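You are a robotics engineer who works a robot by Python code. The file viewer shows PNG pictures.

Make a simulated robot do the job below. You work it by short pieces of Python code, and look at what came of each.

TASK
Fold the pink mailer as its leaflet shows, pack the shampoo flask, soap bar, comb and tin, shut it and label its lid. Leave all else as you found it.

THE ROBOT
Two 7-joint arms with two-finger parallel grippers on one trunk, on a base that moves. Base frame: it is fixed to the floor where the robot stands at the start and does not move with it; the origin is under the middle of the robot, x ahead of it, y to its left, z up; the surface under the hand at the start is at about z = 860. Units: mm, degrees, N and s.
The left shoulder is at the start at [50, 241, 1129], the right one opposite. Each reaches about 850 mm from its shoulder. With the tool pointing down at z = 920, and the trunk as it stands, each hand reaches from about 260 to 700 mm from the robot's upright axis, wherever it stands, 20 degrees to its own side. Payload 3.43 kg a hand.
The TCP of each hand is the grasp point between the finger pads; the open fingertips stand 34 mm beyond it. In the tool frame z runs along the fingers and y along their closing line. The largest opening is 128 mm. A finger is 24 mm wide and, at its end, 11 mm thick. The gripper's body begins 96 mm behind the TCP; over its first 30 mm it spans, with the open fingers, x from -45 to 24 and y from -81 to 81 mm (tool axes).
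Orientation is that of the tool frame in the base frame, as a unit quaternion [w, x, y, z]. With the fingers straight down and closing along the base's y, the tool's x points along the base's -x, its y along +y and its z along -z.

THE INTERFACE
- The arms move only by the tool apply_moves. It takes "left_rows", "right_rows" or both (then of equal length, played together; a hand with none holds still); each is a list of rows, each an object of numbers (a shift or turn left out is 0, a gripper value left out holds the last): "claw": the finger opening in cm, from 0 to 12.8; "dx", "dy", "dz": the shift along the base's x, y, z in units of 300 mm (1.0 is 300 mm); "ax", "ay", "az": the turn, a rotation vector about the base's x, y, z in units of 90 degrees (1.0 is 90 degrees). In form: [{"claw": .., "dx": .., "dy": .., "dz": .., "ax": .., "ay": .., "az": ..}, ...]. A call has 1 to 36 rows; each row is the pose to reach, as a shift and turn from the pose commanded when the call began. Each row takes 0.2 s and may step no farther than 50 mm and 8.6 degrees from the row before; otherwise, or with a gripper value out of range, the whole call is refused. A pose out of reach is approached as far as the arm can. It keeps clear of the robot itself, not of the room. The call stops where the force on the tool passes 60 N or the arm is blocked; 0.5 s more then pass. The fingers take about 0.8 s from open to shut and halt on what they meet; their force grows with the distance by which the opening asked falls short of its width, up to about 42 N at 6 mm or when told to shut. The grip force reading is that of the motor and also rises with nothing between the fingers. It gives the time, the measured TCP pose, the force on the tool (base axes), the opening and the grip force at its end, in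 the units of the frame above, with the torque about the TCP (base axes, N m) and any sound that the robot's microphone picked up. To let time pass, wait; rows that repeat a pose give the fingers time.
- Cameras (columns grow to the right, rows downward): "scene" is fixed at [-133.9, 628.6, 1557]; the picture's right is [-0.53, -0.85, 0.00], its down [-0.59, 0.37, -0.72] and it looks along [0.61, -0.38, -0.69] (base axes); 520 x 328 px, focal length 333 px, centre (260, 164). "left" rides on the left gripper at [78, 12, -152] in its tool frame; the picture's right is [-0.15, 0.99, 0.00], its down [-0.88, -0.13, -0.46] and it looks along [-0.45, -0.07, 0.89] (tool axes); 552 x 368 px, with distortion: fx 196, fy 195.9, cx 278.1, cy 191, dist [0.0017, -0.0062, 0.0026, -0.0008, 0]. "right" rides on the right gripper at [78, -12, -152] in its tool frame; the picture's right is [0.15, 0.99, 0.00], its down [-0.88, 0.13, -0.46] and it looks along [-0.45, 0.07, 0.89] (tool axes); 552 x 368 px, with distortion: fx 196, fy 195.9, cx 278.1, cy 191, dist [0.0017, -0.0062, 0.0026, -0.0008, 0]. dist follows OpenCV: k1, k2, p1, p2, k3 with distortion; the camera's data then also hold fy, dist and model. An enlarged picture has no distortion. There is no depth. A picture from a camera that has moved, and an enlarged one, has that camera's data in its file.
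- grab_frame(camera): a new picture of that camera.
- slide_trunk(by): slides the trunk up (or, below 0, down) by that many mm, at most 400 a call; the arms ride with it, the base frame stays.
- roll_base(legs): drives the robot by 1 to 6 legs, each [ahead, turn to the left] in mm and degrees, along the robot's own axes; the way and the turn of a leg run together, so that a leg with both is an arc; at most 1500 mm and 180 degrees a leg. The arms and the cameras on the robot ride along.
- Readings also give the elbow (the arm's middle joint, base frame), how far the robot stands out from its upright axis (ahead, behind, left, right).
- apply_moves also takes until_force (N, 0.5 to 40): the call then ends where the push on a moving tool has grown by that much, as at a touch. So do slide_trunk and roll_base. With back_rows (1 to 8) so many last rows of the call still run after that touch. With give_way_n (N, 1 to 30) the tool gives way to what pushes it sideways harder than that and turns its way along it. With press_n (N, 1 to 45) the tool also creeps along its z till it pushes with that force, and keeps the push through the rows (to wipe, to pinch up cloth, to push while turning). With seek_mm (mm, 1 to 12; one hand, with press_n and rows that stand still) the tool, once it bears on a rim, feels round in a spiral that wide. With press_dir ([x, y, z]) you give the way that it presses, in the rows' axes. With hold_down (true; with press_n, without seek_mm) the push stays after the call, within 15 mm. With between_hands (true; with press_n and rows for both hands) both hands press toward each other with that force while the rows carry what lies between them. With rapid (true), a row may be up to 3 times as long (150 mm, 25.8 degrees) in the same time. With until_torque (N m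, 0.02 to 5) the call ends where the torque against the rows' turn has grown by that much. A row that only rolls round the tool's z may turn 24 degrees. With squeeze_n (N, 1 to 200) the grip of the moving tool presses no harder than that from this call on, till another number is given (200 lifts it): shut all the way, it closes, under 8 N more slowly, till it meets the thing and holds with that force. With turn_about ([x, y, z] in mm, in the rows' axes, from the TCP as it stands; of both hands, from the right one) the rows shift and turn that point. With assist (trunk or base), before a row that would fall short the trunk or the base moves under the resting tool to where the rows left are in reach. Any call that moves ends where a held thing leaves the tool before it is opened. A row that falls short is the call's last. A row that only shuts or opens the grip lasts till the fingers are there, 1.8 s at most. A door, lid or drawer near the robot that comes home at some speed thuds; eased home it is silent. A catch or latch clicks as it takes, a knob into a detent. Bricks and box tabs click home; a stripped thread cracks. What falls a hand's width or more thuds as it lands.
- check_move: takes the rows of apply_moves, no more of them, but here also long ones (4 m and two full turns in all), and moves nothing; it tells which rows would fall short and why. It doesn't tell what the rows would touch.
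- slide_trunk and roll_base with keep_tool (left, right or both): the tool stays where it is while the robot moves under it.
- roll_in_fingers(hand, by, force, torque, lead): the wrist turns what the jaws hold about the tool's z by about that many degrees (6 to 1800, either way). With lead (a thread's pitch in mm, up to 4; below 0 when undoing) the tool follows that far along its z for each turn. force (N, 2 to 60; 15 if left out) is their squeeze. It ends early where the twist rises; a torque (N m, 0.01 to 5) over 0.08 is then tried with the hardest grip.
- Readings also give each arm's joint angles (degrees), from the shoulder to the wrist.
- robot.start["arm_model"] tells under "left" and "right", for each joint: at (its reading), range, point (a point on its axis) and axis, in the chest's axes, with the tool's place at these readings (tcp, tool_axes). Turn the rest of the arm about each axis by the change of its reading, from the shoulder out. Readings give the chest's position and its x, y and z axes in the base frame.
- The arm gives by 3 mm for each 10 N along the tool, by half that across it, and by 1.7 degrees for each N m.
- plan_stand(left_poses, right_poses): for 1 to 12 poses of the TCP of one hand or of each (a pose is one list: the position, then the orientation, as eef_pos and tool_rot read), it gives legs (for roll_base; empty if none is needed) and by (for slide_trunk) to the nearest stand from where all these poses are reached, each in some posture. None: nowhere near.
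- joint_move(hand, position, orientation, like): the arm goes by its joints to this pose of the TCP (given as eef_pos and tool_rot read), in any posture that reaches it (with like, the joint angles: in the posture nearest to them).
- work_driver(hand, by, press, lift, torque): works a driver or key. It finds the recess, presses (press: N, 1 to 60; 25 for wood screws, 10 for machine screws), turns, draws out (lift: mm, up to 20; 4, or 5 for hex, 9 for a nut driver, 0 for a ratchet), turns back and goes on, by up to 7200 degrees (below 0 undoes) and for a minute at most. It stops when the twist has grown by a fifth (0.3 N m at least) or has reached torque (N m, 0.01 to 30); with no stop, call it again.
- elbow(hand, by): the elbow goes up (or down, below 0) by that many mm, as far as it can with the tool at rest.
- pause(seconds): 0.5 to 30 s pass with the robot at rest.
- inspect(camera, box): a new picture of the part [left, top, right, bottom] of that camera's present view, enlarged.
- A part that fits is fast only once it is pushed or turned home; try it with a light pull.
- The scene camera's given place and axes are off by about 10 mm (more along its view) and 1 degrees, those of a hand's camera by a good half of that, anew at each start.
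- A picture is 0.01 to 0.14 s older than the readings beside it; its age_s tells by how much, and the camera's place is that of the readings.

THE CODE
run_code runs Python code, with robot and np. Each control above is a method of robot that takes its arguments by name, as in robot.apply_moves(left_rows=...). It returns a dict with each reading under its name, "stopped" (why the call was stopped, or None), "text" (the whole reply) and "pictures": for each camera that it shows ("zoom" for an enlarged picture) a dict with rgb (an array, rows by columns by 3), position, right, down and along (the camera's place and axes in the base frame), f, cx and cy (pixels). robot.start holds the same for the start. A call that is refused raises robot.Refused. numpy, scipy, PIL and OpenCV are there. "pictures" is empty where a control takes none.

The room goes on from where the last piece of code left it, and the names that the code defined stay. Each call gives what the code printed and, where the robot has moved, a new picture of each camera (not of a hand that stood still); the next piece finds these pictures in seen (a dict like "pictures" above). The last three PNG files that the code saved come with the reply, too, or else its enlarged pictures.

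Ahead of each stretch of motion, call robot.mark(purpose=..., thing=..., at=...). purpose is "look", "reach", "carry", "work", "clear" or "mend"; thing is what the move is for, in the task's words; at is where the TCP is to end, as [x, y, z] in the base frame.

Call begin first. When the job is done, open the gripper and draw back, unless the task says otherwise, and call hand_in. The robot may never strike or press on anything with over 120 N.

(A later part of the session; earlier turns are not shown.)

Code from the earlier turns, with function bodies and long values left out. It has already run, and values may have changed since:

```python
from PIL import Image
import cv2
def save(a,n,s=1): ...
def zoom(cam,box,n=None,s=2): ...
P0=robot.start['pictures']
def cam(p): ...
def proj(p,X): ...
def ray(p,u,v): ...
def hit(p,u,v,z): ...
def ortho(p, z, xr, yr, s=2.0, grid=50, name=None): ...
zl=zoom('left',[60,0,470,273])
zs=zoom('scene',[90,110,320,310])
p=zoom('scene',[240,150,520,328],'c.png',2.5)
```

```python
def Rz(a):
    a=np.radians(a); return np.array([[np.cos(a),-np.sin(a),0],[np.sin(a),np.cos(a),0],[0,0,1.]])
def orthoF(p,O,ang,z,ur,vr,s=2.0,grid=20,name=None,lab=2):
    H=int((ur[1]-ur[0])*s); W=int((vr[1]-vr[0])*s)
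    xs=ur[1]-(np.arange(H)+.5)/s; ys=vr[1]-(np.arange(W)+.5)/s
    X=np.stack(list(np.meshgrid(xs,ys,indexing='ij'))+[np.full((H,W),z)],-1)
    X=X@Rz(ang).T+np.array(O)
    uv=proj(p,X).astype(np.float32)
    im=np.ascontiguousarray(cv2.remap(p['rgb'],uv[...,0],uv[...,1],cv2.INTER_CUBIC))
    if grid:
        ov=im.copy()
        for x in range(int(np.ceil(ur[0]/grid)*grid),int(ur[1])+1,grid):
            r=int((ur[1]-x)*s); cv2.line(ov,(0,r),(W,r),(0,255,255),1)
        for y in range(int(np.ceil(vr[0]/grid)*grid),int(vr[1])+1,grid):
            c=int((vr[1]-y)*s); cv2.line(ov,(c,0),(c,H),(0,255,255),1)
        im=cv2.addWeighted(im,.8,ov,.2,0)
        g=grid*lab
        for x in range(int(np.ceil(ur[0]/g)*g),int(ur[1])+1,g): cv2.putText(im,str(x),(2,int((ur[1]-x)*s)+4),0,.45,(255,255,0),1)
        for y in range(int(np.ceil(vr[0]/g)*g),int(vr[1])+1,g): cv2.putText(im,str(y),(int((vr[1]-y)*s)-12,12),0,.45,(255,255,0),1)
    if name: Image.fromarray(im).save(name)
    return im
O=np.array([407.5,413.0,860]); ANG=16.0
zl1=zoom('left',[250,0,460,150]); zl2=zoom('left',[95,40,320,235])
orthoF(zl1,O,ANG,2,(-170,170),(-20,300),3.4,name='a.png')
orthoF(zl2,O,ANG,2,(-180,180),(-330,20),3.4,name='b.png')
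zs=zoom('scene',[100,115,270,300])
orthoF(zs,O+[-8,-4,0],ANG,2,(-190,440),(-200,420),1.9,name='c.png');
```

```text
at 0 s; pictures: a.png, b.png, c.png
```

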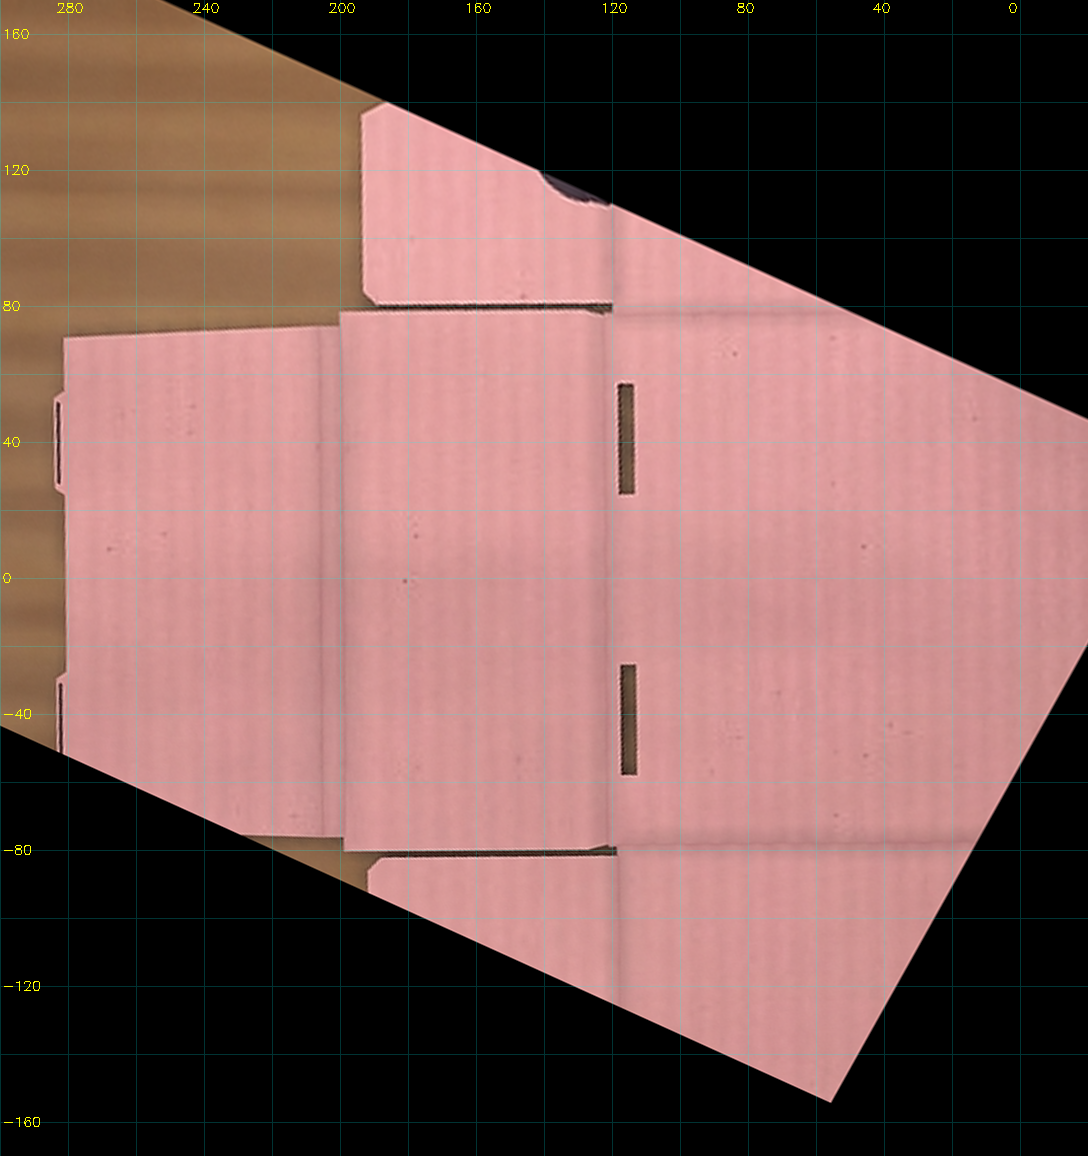

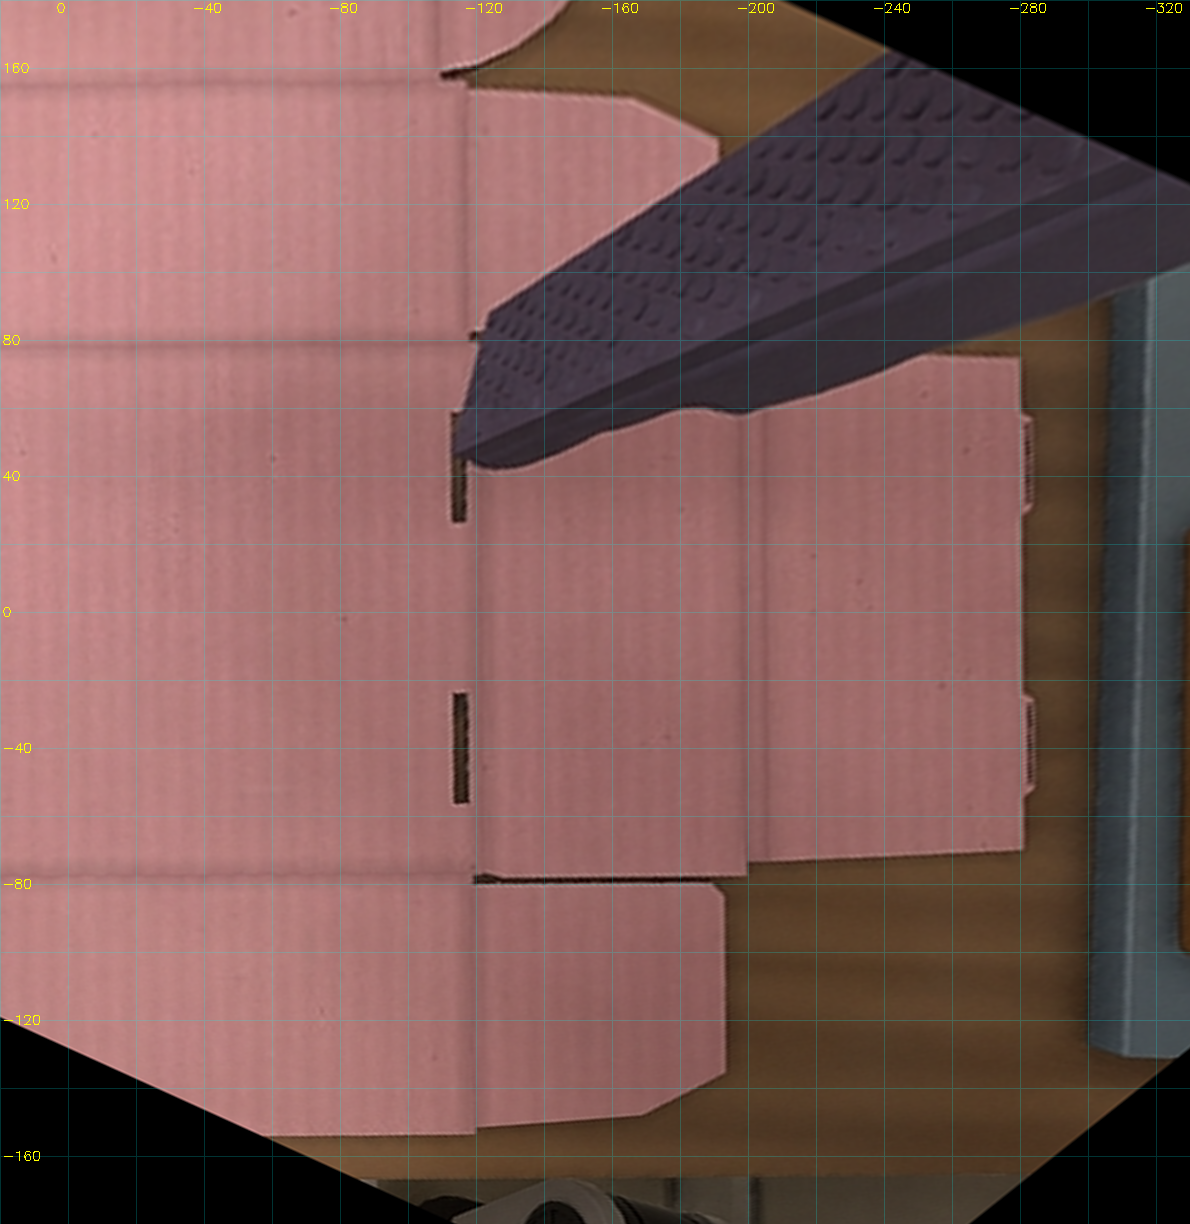

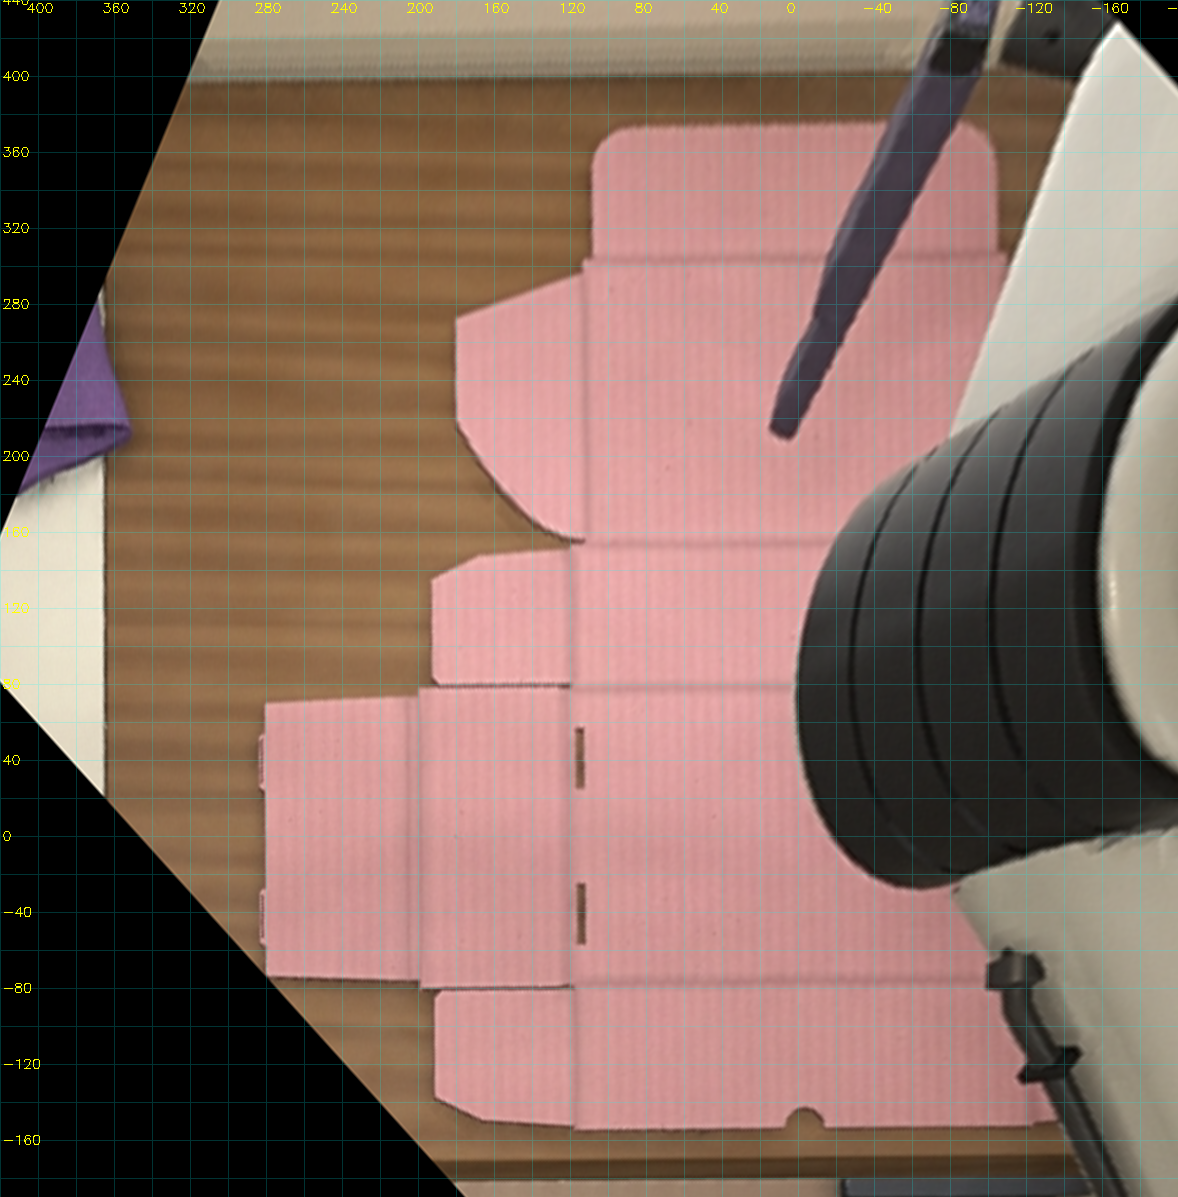

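```python
p=zoom('scene',[140,90,200,175],'a.png',2.2)
p=zoom('scene',[310,45,380,125],'b.png',2.4)
p=zoom('left',[320,135,410,215],'c.png',2.2)
def toB(X): return (np.asarray(X,float)-O)@Rz(ANG)
def toW(x): return np.asarray(x,float)@Rz(ANG).T+O
S=P0['scene']
for n,u,v,z in [('foot',352.5,243,0),('wheelL',330,305,150),('wheelL top',352,286,200),('wheelR',381,266,150),('wheelR top',402,250,200),('tablecorner',403.5,111,860),('wallcorner',322,77,860)]:
    X=hit(S,u,v,z); print(n,X.round(),toB(X).round())
def hitplane(p,u,v,n,d):
    C,w=ray(p,u,v); C=toB(C); w=w@Rz(ANG); n=np.array(n,float); return C+w*(d-C@n)/(w@n)
for n,u,v,uu in [('shelf',21,8,385),('rail1',280,290,-150),('rail2',300,290,-150),('handle',285,238,-175)]: print(n,hitplane(S,u,v,[1,0,0],uu).round())
```

```text
foot [ 458. -330.    0.] [-157. -728. -860.]
wheelL [225.  56. 150.] [-274. -293. -710.]
wheelL top [225. -57. 200.] [-305. -401. -660.]
wheelR [ 239. -264.  150.] [-348. -604. -710.]
wheelR top [ 232. -376.  200.] [-386. -710. -660.]
tablecorner [ 446. -346.  860.] [-173. -740.    0.]
wallcorner [ 793. -253.  860.] [ 187. -746.    0.]
shelf [385. 153. 455.]
rail1 [-150.  -93. -436.]
rail2 [-150. -241. -665.]
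handle [-175.  -59.  -50.]
at 0 s; pictures: a.png, b.png, c.png
```

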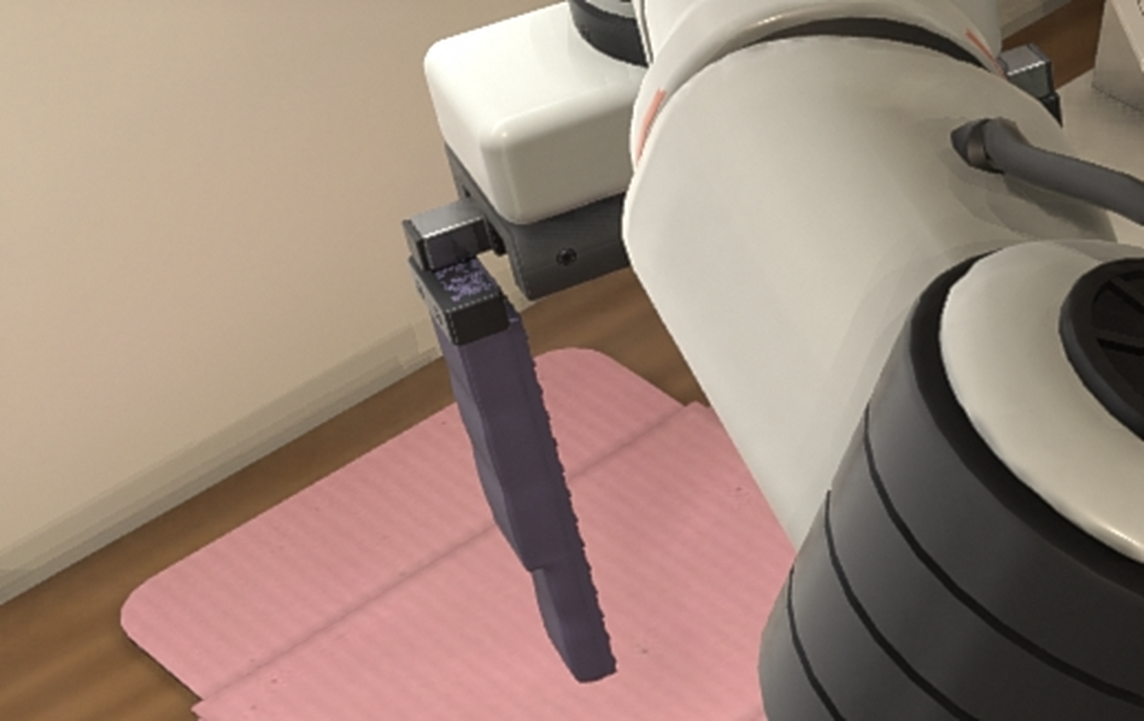

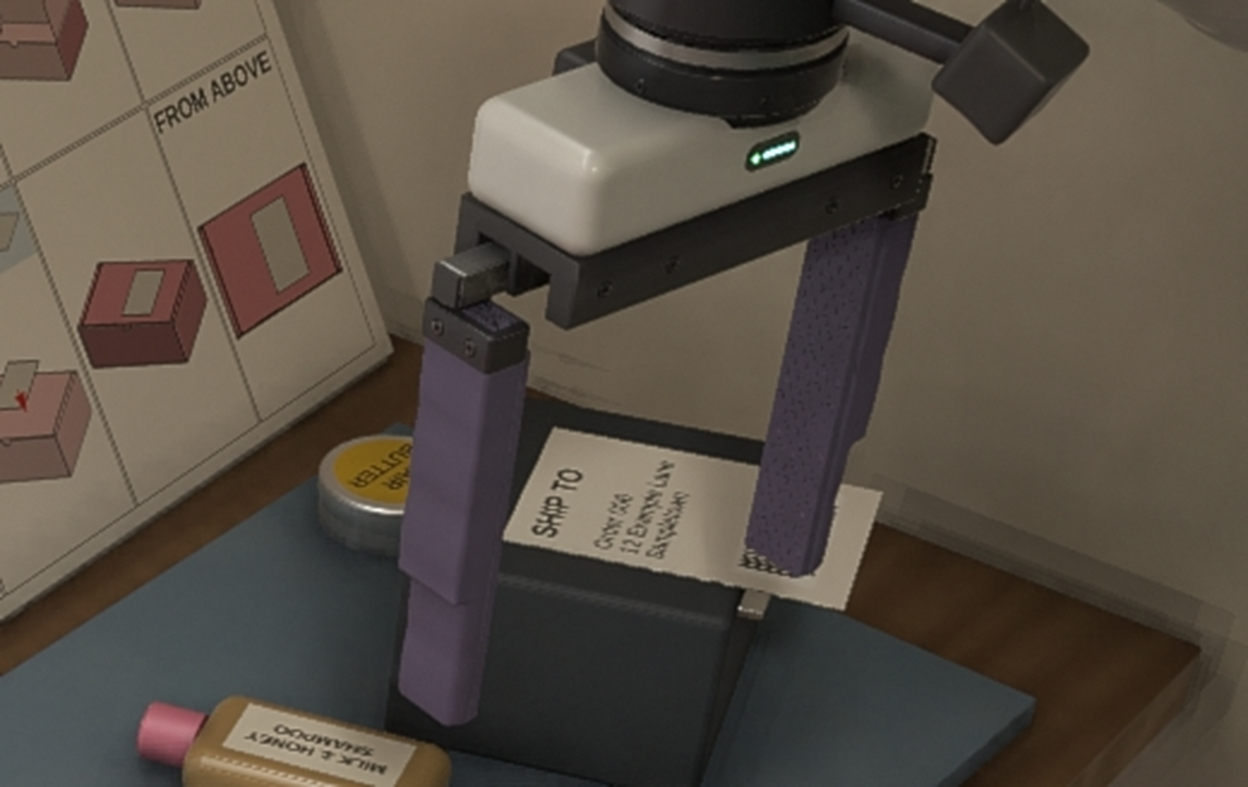

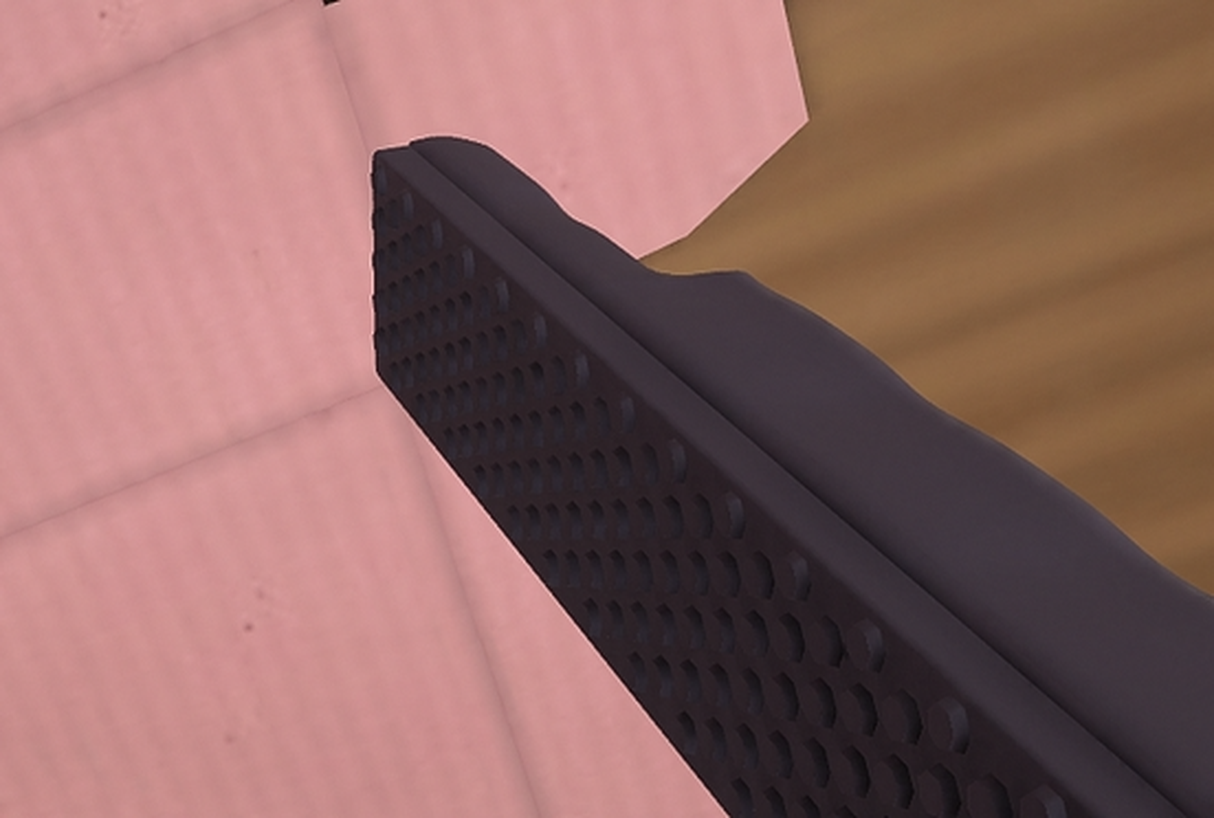

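```python
from scipy.spatial.transform import Rotation as Rot, Slerp
from scipy.optimize import least_squares
AM=robot.start['arm_model']
def fk(h,q,full=False):
    m=AM[h]; R=np.eye(3); t=np.zeros(3); pts=[]
    for i in range(7):
        a=np.array(m['axis'][i]); a=a/np.linalg.norm(a); c=np.array(m['point'][i])
        pts.append(R@c+t)
        Ri=Rot.from_rotvec(a*np.radians(q[i]-m['at'][i])).as_matrix()
        t=R@(c-Ri@c)+t; R=R@Ri
    T=R@np.array(m['tcp'])+t; A=R@np.array(m['tool_axes']).T
    return (T,A,pts) if full else (T,A)
print(np.array(AM['left']['tool_axes']))
def ik(h,p,R,q0=None,tries=6,seed=0):
    m=AM[h]; lo=np.array(m['range'])[:,0]+1; hi=np.array(m['range'])[:,1]-1
    rng=np.random.default_rng(seed); best=[]
    mid=(lo+hi)/2; half=(hi-lo)/2
    for k in range(tries):
        q=np.clip(np.array(q0 if (q0 is not None and k==0) else mid+half*rng.uniform(-.6,.6,7)),lo+.1,hi-.1)
        def f(q):
            T,A=fk(h,q); return np.r_[T-p,Rot.from_matrix(A@R.T).as_rotvec()*300,((q-mid)/half)**3*0.5]
        s=least_squares(f,q,bounds=(lo,hi),max_nfev=60)
        best.append((np.linalg.norm(s.fun[:6]),s.cost,s.x))
    best.sort(key=lambda b:b[1]); return best[0][0],best[0][2]
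def tool(z,x):
    z=np.array(z,float); z/=np.linalg.norm(z); x=np.array(x,float); x=x-z*(x@z); x/=np.linalg.norm(x)
    return np.array([x,np.cross(z,x),z]).T
def Rx(a): return Rot.from_euler('x',a,degrees=True).as_matrix()
def Ry(a): return Rot.from_euler('y',a,degrees=True).as_matrix()
R0=tool([0,0,-1],[-1,0,0])
sd=lambda a:np.sin(np.radians(a)); cd=lambda a:np.cos(np.radians(a))
tests=[('left','front',[-154,80,0],tool([0,0,-1],[0,1,0]),0),
('right','hold',[0,-80,0],tool([0,sd(25),-cd(25)],[0,-1,0]),0),
('left','flap',[235,178,0],R0,90),
('left','flap20',[235,178,0],Ry(-20)@R0,90),
('left','flap ramp',[235,130,0],Rx(-60)@R0,90),
('left','bar',[120,90,20],Rx(-65)@R0,90),
('left','side',[0,283,0],R0,90),
('left','side top',[0,110,140],R0,90),
('left','side in',[0,70,40],R0,90),
('right','side top',[0,-110,140],R0,90),
('right','tin',[120,-570,10],Ry(-20)@R0,0),
('right','comb',[-30,-340,10],R0,0),
]
import time; t0=time.time()
for vs,dz in [(-20,0),(-20,80)]:
    print('stand v',vs,'trunk',dz)
    for h,n,tip,R,D in tests:
        p=np.array(tip,float)-34*R[:,2]+[505-D,-vs,860-1129-dz]
        e,q=ik(h,p,R,tries=3); print(' ',h,n,round(e,1),q.round(),fk(h,q,True)[2][3].round())
print(time.time()-t0)
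def quat(R):
    x,y,z,w=Rot.from_matrix(R).as_quat(); return [float(w),float(x),float(y),float(z)]
def pose(tip,R): return list(map(float,toW(np.array(tip)-34*R[:,2])))+quat(Rz(ANG)@R)
r=robot.plan_stand(left_poses=[pose([-154,80,0],tests[0][3]),pose([145,178,0],R0),pose([-90,283,0],R0)],right_poses=[pose([0,-80,0],tests[1][3]),pose([-90,-283,0],R0),pose([-90,0,0],R0)])
print(r['text'])
```

```text
[[-1.e+00 -1.e-03 -3.e-04]
 [-1.e-03  1.e+00  2.e-04]
 [ 3.e-04  2.e-04 -1.e+00]]
stand v -20 trunk 0
  left front 0.0 [ 126.   23. -128.  122.  -69.   56.  171.] [293. 347. 162.]
  right hold 0.0 [  97.   35. -104.   90.  -67.   60.  138.] [ 315. -401.   27.]
  left flap 0.0 [ 89.  10. -86.  28.  86. -91.  18.] [359. 273.  -4.]
  left flap20 0.0 [ 86.  32. -87.  75.  73. -76.  44.] [324. 387. -17.]
  left flap ramp 15.6 [  80.   16. -133.    8.   13.   90.  162.] [345. 312. -66.]
  left bar 0.0 [  44.   36.  -32.   72.  -70.   82. -165.] [ 242.  413. -173.]
  left side 0.0 [ 116.   62. -121.  113.   98.  -78.   47.] [201. 505.  61.]
  left side top 0.0 [118.  35. -99. 104. 114. -92.  68.] [286. 401. 123.]
  left side in 0.0 [102.  29. -97. 106. 100. -86.  76.] [324. 376.  56.]
  right side top 0.0 [114.  28. -93. 101. 112. -94.  73.] [ 309. -370.  112.]
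  right tin 0.0 [ 88.   9.  88.  48. -70. -80. -59.] [ 353. -309.   -7.]
  right comb 0.0 [ 96.  58. -96.  97.  93. -89.  39.] [ 230. -494.   17.]
stand v -20 trunk 80
  left front 2.0 [ 126.    7. -146.  119.  -68.   33.  171.] [310. 266. 169.]
  right hold 0.0 [ 80.  34. -94.  87. -81.  61. 138.] [ 313. -399.  -50.]
  left flap 0.0 [ 80.   6. -78.  21.  76. -85.  15.] [356. 255. -48.]
  left flap20 0.0 [ 74.  30. -81.  72.  63. -72.  44.] [319. 379. -72.]
  left flap ramp 32.6 [  73.   15. -137.    8.   18.   84.  156.] [ 335.  309. -102.]
  left bar 0.0 [  78.   41. -112.   62.   -6.   60.  157.] [288. 431. -60.]
  left side 0.0 [ 101.   61. -119.  111.   88.  -70.   49.] [215. 503.  22.]
  left side top 0.0 [107.  36. -99. 109. 103. -87.  72.] [302. 408.  73.]
  left side in 0.0 [ 92.  29. -99. 107.  89. -81.  77.] [330. 375.   6.]
  right side top 0.0 [107.  29. -99. 106. 104. -85.  75.] [ 319. -374.   80.]
  right tin 0.0 [ 77.  10.  84.  45. -58. -76. -57.] [ 344. -317.  -64.]
  right comb 0.0 [ 81.  57. -91.  96.  84. -83.  39.] [ 232. -492.  -28.]
15.686968803405762
legs: [[0.0, -90.0], [-225.0, 0.0], [0.0, 105.0]]
by: 0.0
at 0 s; pictures: scene
```

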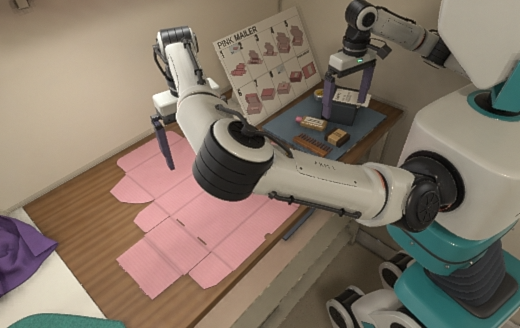

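```python
def qmat(q): return Rot.from_quat([q[1],q[2],q[3],q[0]]).as_matrix()
ST=dict(robot.start); CMD={}; GAP={'left':128.,'right':128.}; LOG=[]
def meas(h,r=None):
    r=r or ST; return np.array(r[h+'_eef_pos'],float),qmat(r[h+'_tool_rot'])
def sync(h=None):
    for k in ([h] if h else ['left','right']): CMD[k]=meas(k)
sync()
TIP=np.array([0,0,34.])
def W(p,R,g=None,pt=TIP,v=35,w=7,r=0):
    # waypoint in the box frame: tool point pt is at p
    Rw=Rz(ANG)@R; return dict(p=toW(p)-Rw@np.array(pt,float),R=Rw,g=g,pt=np.array(pt,float),v=v,w=w,r=r)
def Wd(p,R,g=None,v=35,w=7,r=0): return dict(p=np.array(p,float),R=R,g=g,pt=np.zeros(3),v=v,w=w,r=r)
def dense(h,wps):
    p,R=CMD[h]; g=GAP[h]; segs=[]
    for w in wps:
        g1=g if w['g'] is None else w['g']
        rv=Rot.from_matrix(w['R']@R.T).as_rotvec(); a=p+R@w['pt']; b=w['p']+w['R']@w['pt']
        ts=np.linspace(0,1,41); Rs=Rot.from_rotvec(ts[:,None]*rv).as_matrix()@R
        ps=a+ts[:,None]*(b-a)-Rs@w['pt']
        n=max(np.linalg.norm(np.diff(ps,axis=0),axis=1).sum()/w['v'],np.degrees(np.linalg.norm(rv))/w['w'],abs(g1-g)/30,w.get('n',1e-3))
        segs.append(dict(ps=ps,R=R,rv=rv,g0=g,g1=g1,n=n,r=w['r'])); p,R,g=w['p'],w['R'],g1
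    return segs
def sample(segs,T,t):
    k=min(np.searchsorted(T,t,side='right')-1,len(segs)-1); k=max(k,0); s=segs[k]; f=np.clip((t-T[k])/(T[k+1]-T[k]),0,1)
    p=np.array([np.interp(f,np.linspace(0,1,41),s['ps'][:,i]) for i in range(3)])
    return p,Rot.from_rotvec(f*s['rv']).as_matrix()@s['R'],s['g0']+f*(s['g1']-s['g0'])
def plan(L=None,Rr=None,ease=True,lock=False):
    hs={h:dense(h,w) for h,w in (('left',L),('right',Rr)) if w}
    Ts={h:np.array([s['n'] for s in sg]) for h,sg in hs.items()}
    if lock and len(hs)==2:
        m=np.maximum(Ts['left'],Ts['right']); Ts={h:m for h in hs}
    Ts={h:np.r_[0,np.cumsum(t)] for h,t in Ts.items()}
    tot=max(t[-1] for t in Ts.values())
    N=max(1,int(np.ceil(tot-1e-6)))
    if ease and N>=3: N+=1; inc=np.r_[.5,np.ones(N-2),.5]
    else: inc=np.ones(N)
    fr=np.cumsum(inc)/inc.sum(); out={}
    for h,sg in hs.items():
        T=Ts[h]; P=[]
        for f in fr:
            t=f*T[-1]; p,R,g=sample(sg,T,t)
            for k in range(len(sg)-1):   # round the corners
                if sg[k]['r']>0:
                    d=min(sg[k]['r'],(T[k+1]-T[k])/2,(T[k+2]-T[k+1])/2)
                    if abs(t-T[k+1])<d:
                        s=(t-T[k+1]+d)/(2*d); a=sample(sg,T,T[k+1]-d)[0]; b=sample(sg,T,T[k+1])[0]; c=sample(sg,T,T[k+1]+d)[0]
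                        p=(1-s)**2*a+2*s*(1-s)*b+s*s*c
            P.append((p,R,g))
        out[h]=P
    return out
def rows(h,P):
    p0,R0_=CMD[h]; rs=[]; gl=GAP[h]; ch=False
    for p,R,g in P:
        d=(p-p0)/300; a=np.degrees(Rot.from_matrix(R@R0_.T).as_rotvec())/90
        r=dict(dx=d[0],dy=d[1],dz=d[2],ax=a[0],ay=a[1],az=a[2])
        if abs(g-gl)>1e-6: r['claw']=float(np.clip(g/10,0,12.8)); gl=g
        rs.append({k:float(v) for k,v in r.items()})
    return rs
def tipB(h,pt=TIP,r=None):
    p,R=meas(h,r); return toB(p+R@np.array(pt,float))
def RB(h): return Rz(ANG).T@meas(h)[1]
def FB(h,r=None): return np.array((r or ST)[h+'_force'])@Rz(ANG)
def rep(hs=('left','right')):
    for h in hs:
        p,R=meas(h); print(f" {h}: tip {tipB(h).round(1)} z {RB(h)[:,2].round(2)} F {FB(h).round(1)} T {(np.array(ST[h+'_ft_torque'])@Rz(ANG)).round(2)} gap {ST[h+'_finger_gap']} gf {ST[h+'_gripper_force']} err {((p-CMD[h][0])@Rz(ANG)).round(1)} q {np.round(ST[h+'_joint angles']).astype(int).tolist()}")
KNOWN=set(robot.start.keys())
def took(r):
    global ST
    ST={**ST,**r}; LOG.append(r.get('text'))
    ex={k:v for k,v in r.items() if k not in KNOWN}
    if r.get('stopped') or ex: print(' >>',r.get('stopped'),ex)
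def chk(PL):
    n=len(next(iter(PL.values()))); idx=np.unique(np.linspace(0,n-1,min(n,36)).round().astype(int))
    r=robot.check_move(**{h+'_rows':rows(h,[P[i] for i in idx]) for h,P in PL.items()}); print(n,'rows:',r['text'][:700]); return r
def run(PL,hold=0,quiet=False,**kw):
    PL={h:P+[P[-1]]*hold for h,P in PL.items()}
    n=len(next(iter(PL.values()))); k=int(np.ceil(n/36)); cuts=np.linspace(0,n,k+1).round().astype(int)
    for a,b in zip(cuts[:-1],cuts[1:]):
        r=robot.apply_moves(**{h+'_rows':rows(h,P[a:b]) for h,P in PL.items()},**kw); took(r)
        for h,P in PL.items():
            GAP[h]=P[b-1][2]
            if r['stopped'] or 'press_n' in kw or 'give_way_n' in kw:
                p,R=meas(h); F=np.array(ST[h+'_force']); Fz=R[:,2]*(F@R[:,2])
                CMD[h]=(p-(0.3*Fz+0.15*(F-Fz) if np.linalg.norm(F)>2 else 0),R if 'give_way_n' in kw or r['stopped'] else P[b-1][1])
            else: CMD[h]=(P[b-1][0],P[b-1][1])
        if r['stopped']: break
    if not quiet: print('t',ST['t']); rep(list(PL.keys()))
    return r
def mark(purpose,thing,w):
    at=w['p'] if isinstance(w,dict) else w
    robot.mark(purpose=purpose,thing=thing,at=[float(round(x,1)) for x in at])
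RLo=tool([0,0,-1],[0,1,0]); RRo=tool([0,0,-1],[0,-1,0])
L=[Wd([395,130,1020],RLo,40)]; Rr=[Wd([480,-150,1026],RRo)]
PL=plan(L,Rr); chk(PL);
```

```text
14 rows: every row is in reach
at 0 s; pictures: scene
```

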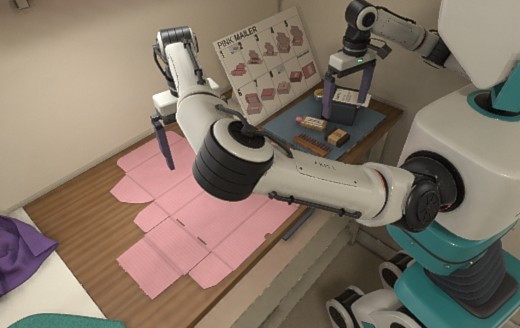

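```python
def tri(obs):
    A=np.zeros((3,3)); b=np.zeros(3); rs=[]
    for p,u,v in obs:
        C,w=ray(p,u,v); M=np.eye(3)-np.outer(w,w); A+=M; b+=M@C; rs.append((M,C))
    X=np.linalg.solve(A,b); return X,[round(float(np.linalg.norm(M@(X-C))),1) for M,C in rs]
K0={}
K0['r_goods']=zoom('right',[110,80,380,260]); K0['l_goods']=zoom('left',[0,130,190,290],'a.png',2.4); K0['s_goods']=zoom('scene',[290,80,380,160],'b.png',2.4)
K0['leaf']=zoom('scene',[290,55,325,92],'c.png',2.4)
pr=P0['right']; pl=P0['left']
X,e=tri([(pr,231.3,220),(pl,21.3,263.3)]); print('label corner',X.round(),toB(X).round(),e)
X,e=tri([(pr,466,138.5),(pl,183.5,119.5)]); print('slot end',X.round(),toB(X).round(),e)
```

```text
label corner [565. -73. 942.] [  17. -511.   82.] [21.4, 21.4]
slot end [385. 285. 856.] [ -57. -117.   -4.] [1.6, 1.6]
at 0 s; pictures: a.png, b.png, c.png
```

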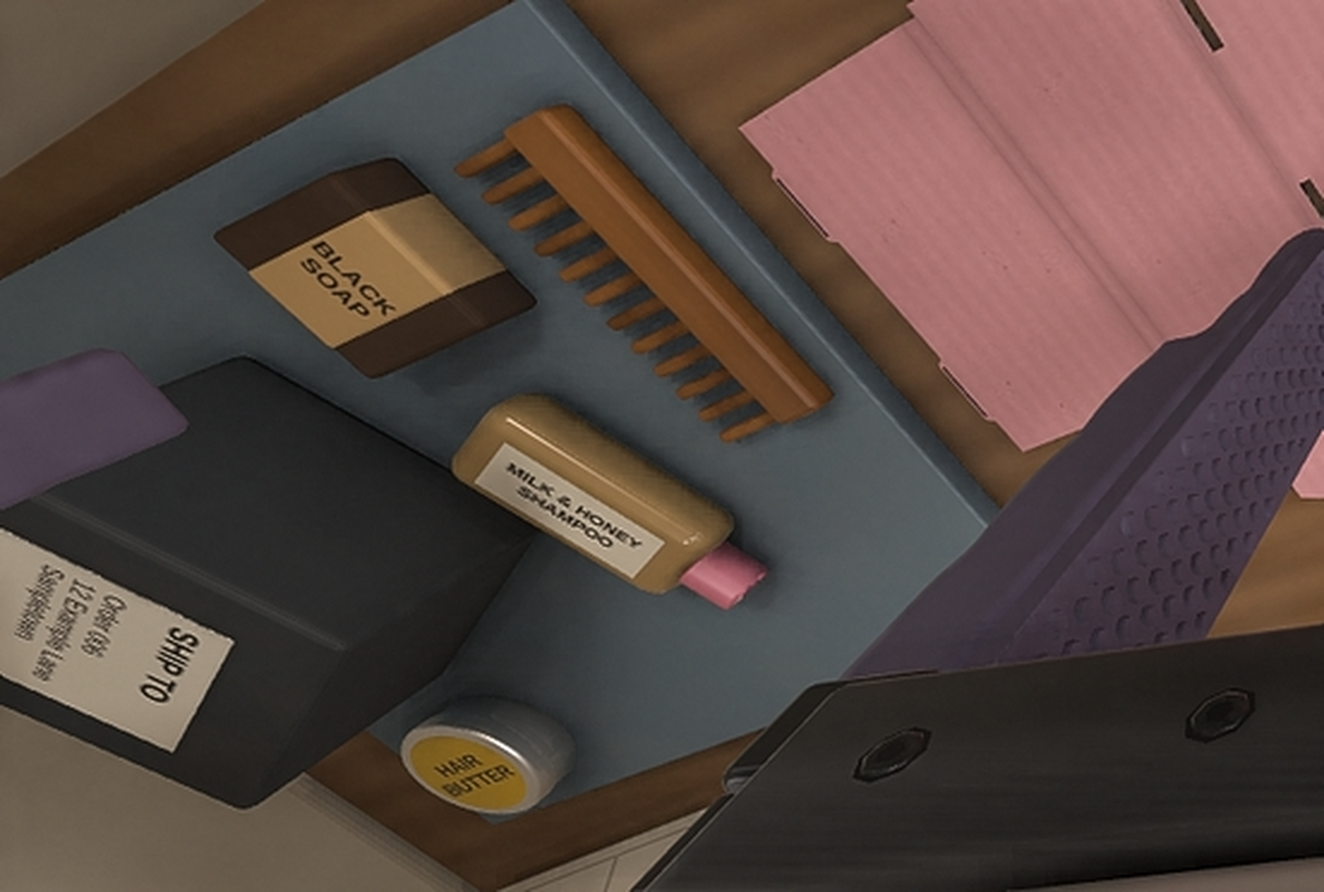

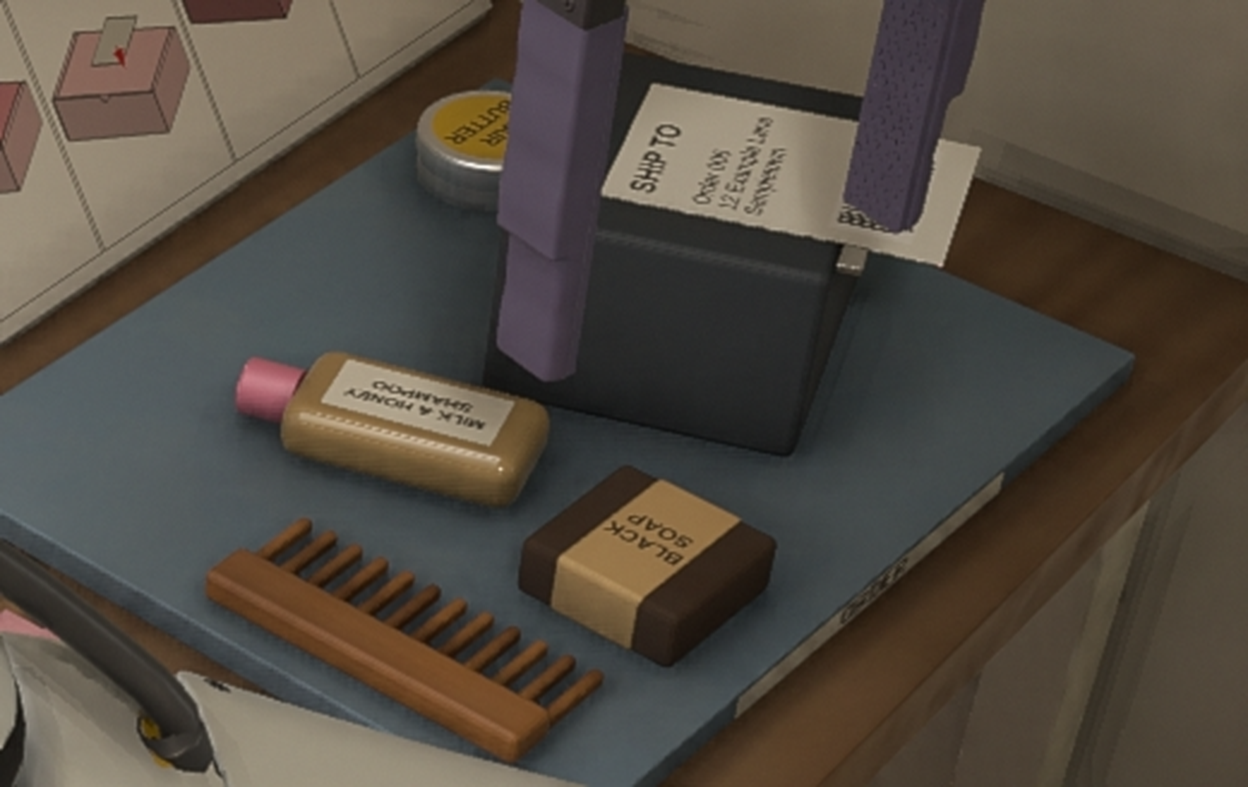

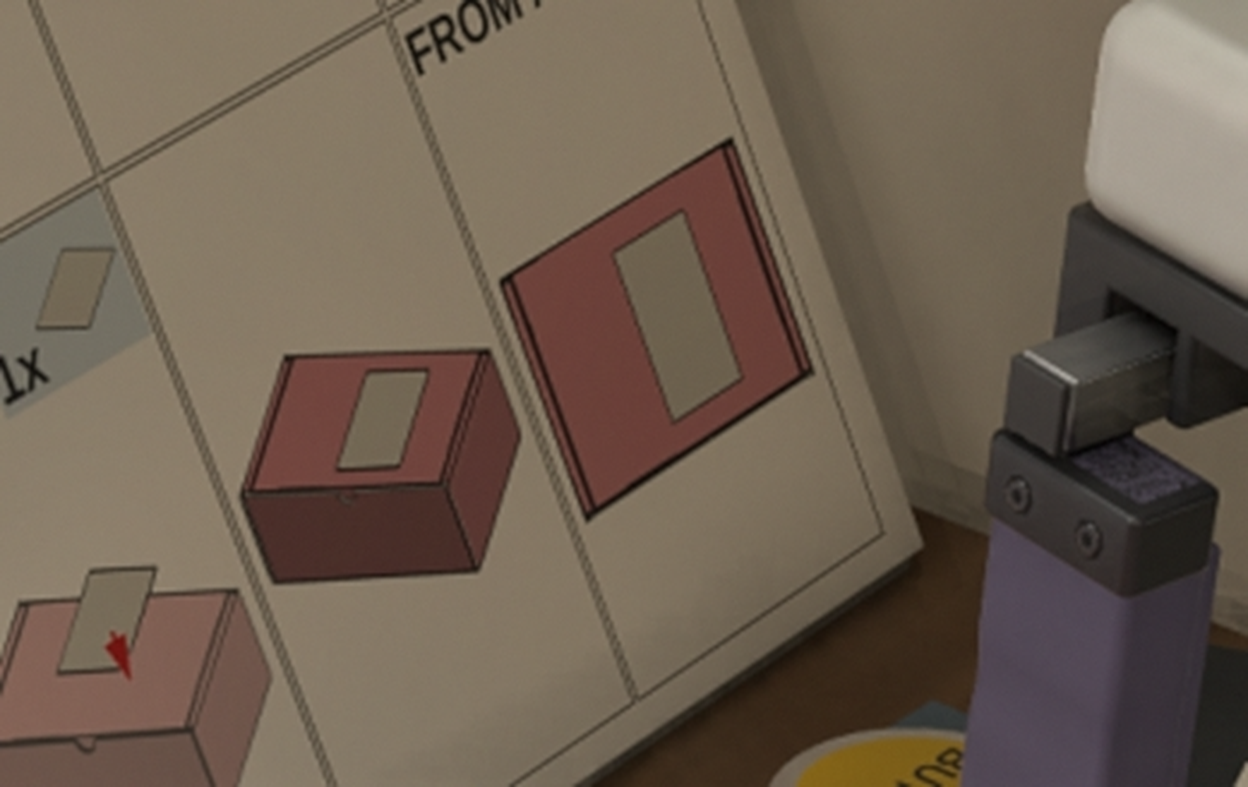

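```python
def px(p,u,v,s): return (p,(u+.5)/s-.5,(v+.5)/s-.5)
for n,a,b in [('label corner',(621,716),(236,636)),('soap top',(970,240),(340,172)),('comb end',(1203,252),(545,107)),('cap',(933,768),(748,592))]:
    X,e=tri([px(K0['r_goods'],*a,2.5),px(K0['l_goods'],*b,2.4)]); print(n,X.round(),toB(X).round(),e)
src=np.float32([[501,280],[732,138],[813,373],[587,521]]); dst=np.float32([[78.5,123],[78.5,-123],[-78.5,-123],[-78.5,123]])
H=cv2.getPerspectiveTransform(src,dst)
print(cv2.perspectiveTransform(np.float32([[[613,252],[684,211],[742,377],[673,422]]]),H))
```

```text
label corner [544. -73. 937.] [  -3. -505.   77.] [4.1, 4.1]
soap top [405.   9. 885.] [-114. -388.   25.] [4.6, 4.6]
comb end [398.  78. 876.] [-102. -319.   16.] [2.9, 2.9]
cap [596.  34. 874.] [  77. -416.   14.] [2.8, 2.8]
[[[ 56.576862  18.213062]
  [ 54.928112 -57.091946]
  [-55.328014 -57.322628]
  [-55.448704  18.005262]]]
at 0 s; pictures: none, as the robot has not moved
```

```python
mark('reach','pink mailer',L[-1]); r=run(PL); print(r['text'])
K0['r2']=zoom('right',[100,0,460,245],'a.png',2.4)
K0['s2']=zoom('scene',[290,80,380,160],'b.png',2.4)
K0['P1']=r['pictures']
```

```text
>> stopped in row 9 (right hand): the arm was blocked (forearm on something outside); the commanded pose is now the measured one {"left joints allow a turn about the tool's z of": [170.0, -190.0], "right joints allow a turn about the tool's z of": [150.0, -190.0], 'the right forearm leant on something, up to 63 N': '', 'hardest press of base, trunk or arm so far': '63 N', 'stops so far': 1, 'stopped in row 9 (right hand)': 'the arm was blocked (forearm on something outside); the commanded pose is now the measured one'}
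t 3.0
 left: tip [ -25.2 -127.1  146.9] z [ 0.    0.01 -1.  ] F [ 0.2 -1.2  0.2] T [-0.03 -0.03  0.01] gap 69.8 gf 0.1 err [0. 0. 0.] q [-34, 131, 46, 106, 122, -85, -5]
 right: tip [ -87.2 -472.7  130.2] z [ 0.   -0.01 -1.  ] F [ 0.4 -0.4  0.5] T [-0.02 -0.    0.02] gap 128.0 gf 0.1 err [0. 0. 0.] q [101, 21, -81, 90, 100, -104, 23]
t: 3.0
left_eef_pos: [418.4, 283.6, 1040.9]
left_tool_rot: [-0.002, 0.396, 0.918, 0.003]
left_force: [0.5, -1.1, 0.2]
left_ft_torque: [-0.02, -0.04, 0.01]
left_finger_gap: 69.8
left_gripper_force: 0.1
left_joint angles: [-34.4, 131.0, 45.6, 105.8, 122.2, -84.6, -5.4]
left_elbow: [184.8, 466.0, 1296.0]
right_eef_pos: [453.8, -65.1, 1024.2]
right_tool_rot: [0.001, -0.41, 0.912, -0.006]
right_force: [0.5, -0.3, 0.5]
right_ft_torque: [-0.02, -0.01, 0.02]
right_finger_gap: 128.0
right_gripper_force: 0.1
right_joint angles: [101.3, 21.0, -80.7, 90.2, 100.2, -103.5, 22.9]
right_elbow: [339.7, -333.6, 1187.1]
left joints allow a turn about the tool's z of: [170.0, -190.0]
right joints allow a turn about the tool's z of: [150.0, -190.0]
the right forearm leant on something, up to 63 N
trunk travel left (down, up): [-299.0, 102.0]
robot x, y, heading: [2.9, -0.6, 0.0]
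stands out: [523.0, 280.0, 540.0, 396.0]
chest position: [-0.1, 1.1, 1128.7]
chest axes: [[1.0, 0.002, 0.0001], [-0.002, 1.0, -0.0002], [-0.0001, 0.0002, 1.0]]
hardest press of base, trunk or arm so far: 63 N
stops so far: 1
stopped in row 9 (right hand): the arm was blocked (forearm on something outside); the commanded pose is now the measured one
at 3 s; hardest press of base, trunk or arm so far: 63 N; pictures: scene, right, left, a.png, b.png
```

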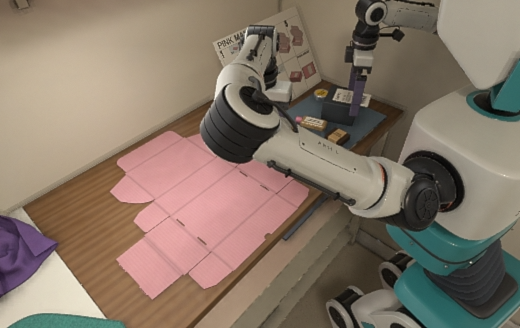

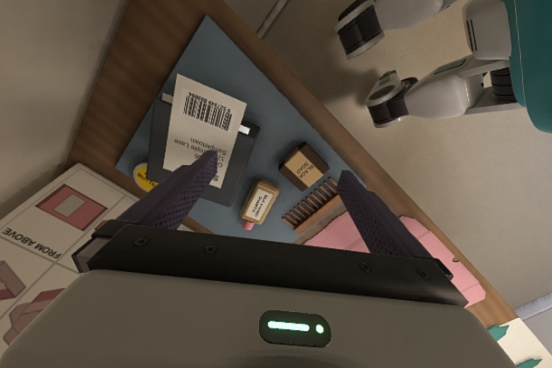

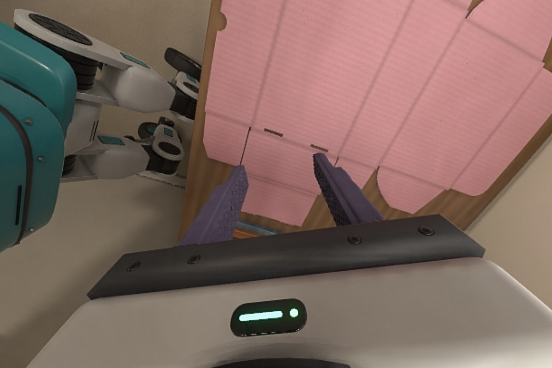

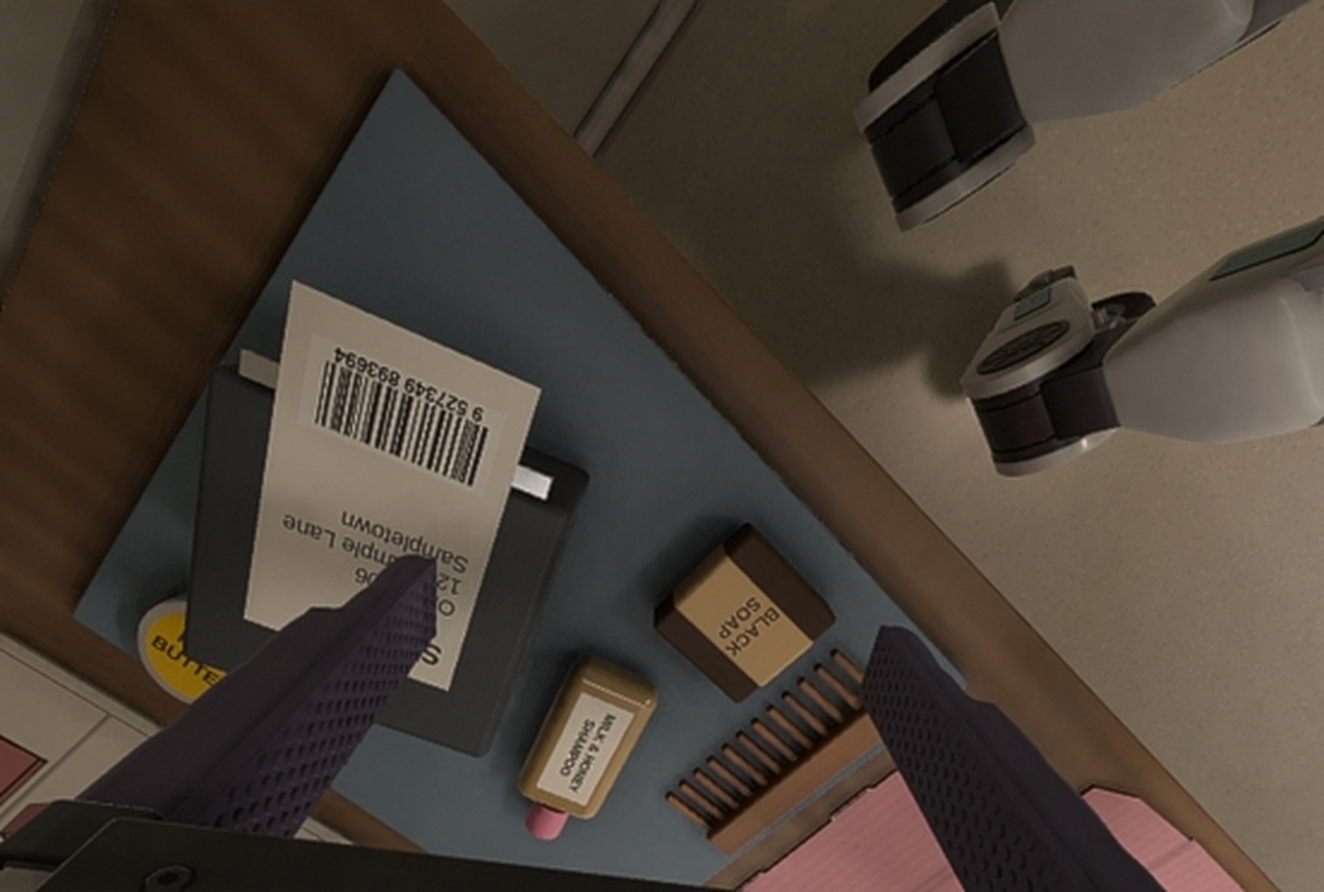

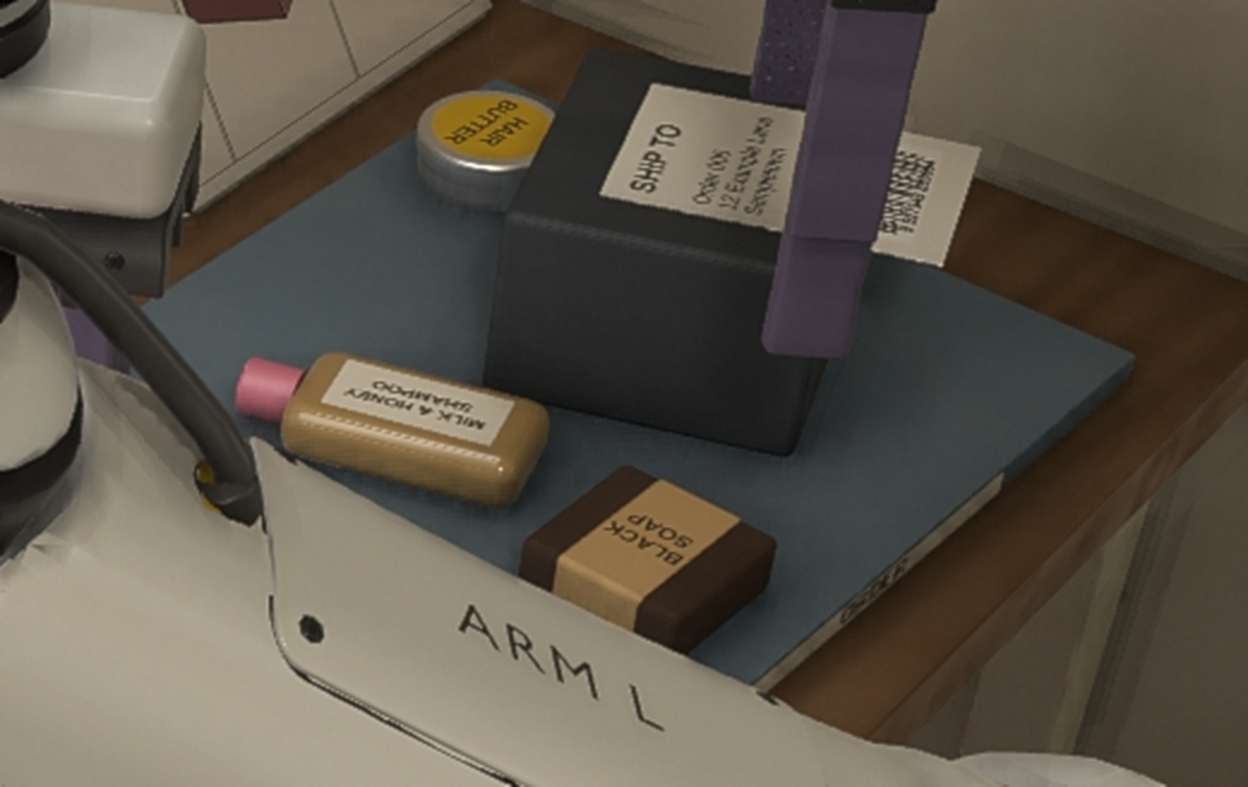

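```python
KNOWN|={"left joints allow a turn about the tool's z of","right joints allow a turn about the tool's z of",'hardest press of base, trunk or arm so far','stops so far'}
GAP['left']=69.8
print('elbow',toB(ST['right_elbow']).round())
pr=K0['P1']['right']
orthoF(pr,O,ANG,-860,(-1100,100),(-900,1200),.6,grid=100,lab=1,name='a.png')
for u,v in [(335,22),(357,57),(365,100),(378,127)]:
    for z in (60,120): print(u,v,z,hit(pr,u,v,z).round())
p=zoom('right',[300,0,552,368],'b.png',2.2)
```

```text
elbow [-271. -699.  327.]
Traceback (most recent call last):
  File "code13", line 5, in <module>
    pr=K0['P1']['right']
       ~~~~~~~~^^^^^^^^^
KeyError: 'right'
at 3 s; hardest press of base, trunk or arm so far: 63 N; pictures: none, as the robot has not moved
```

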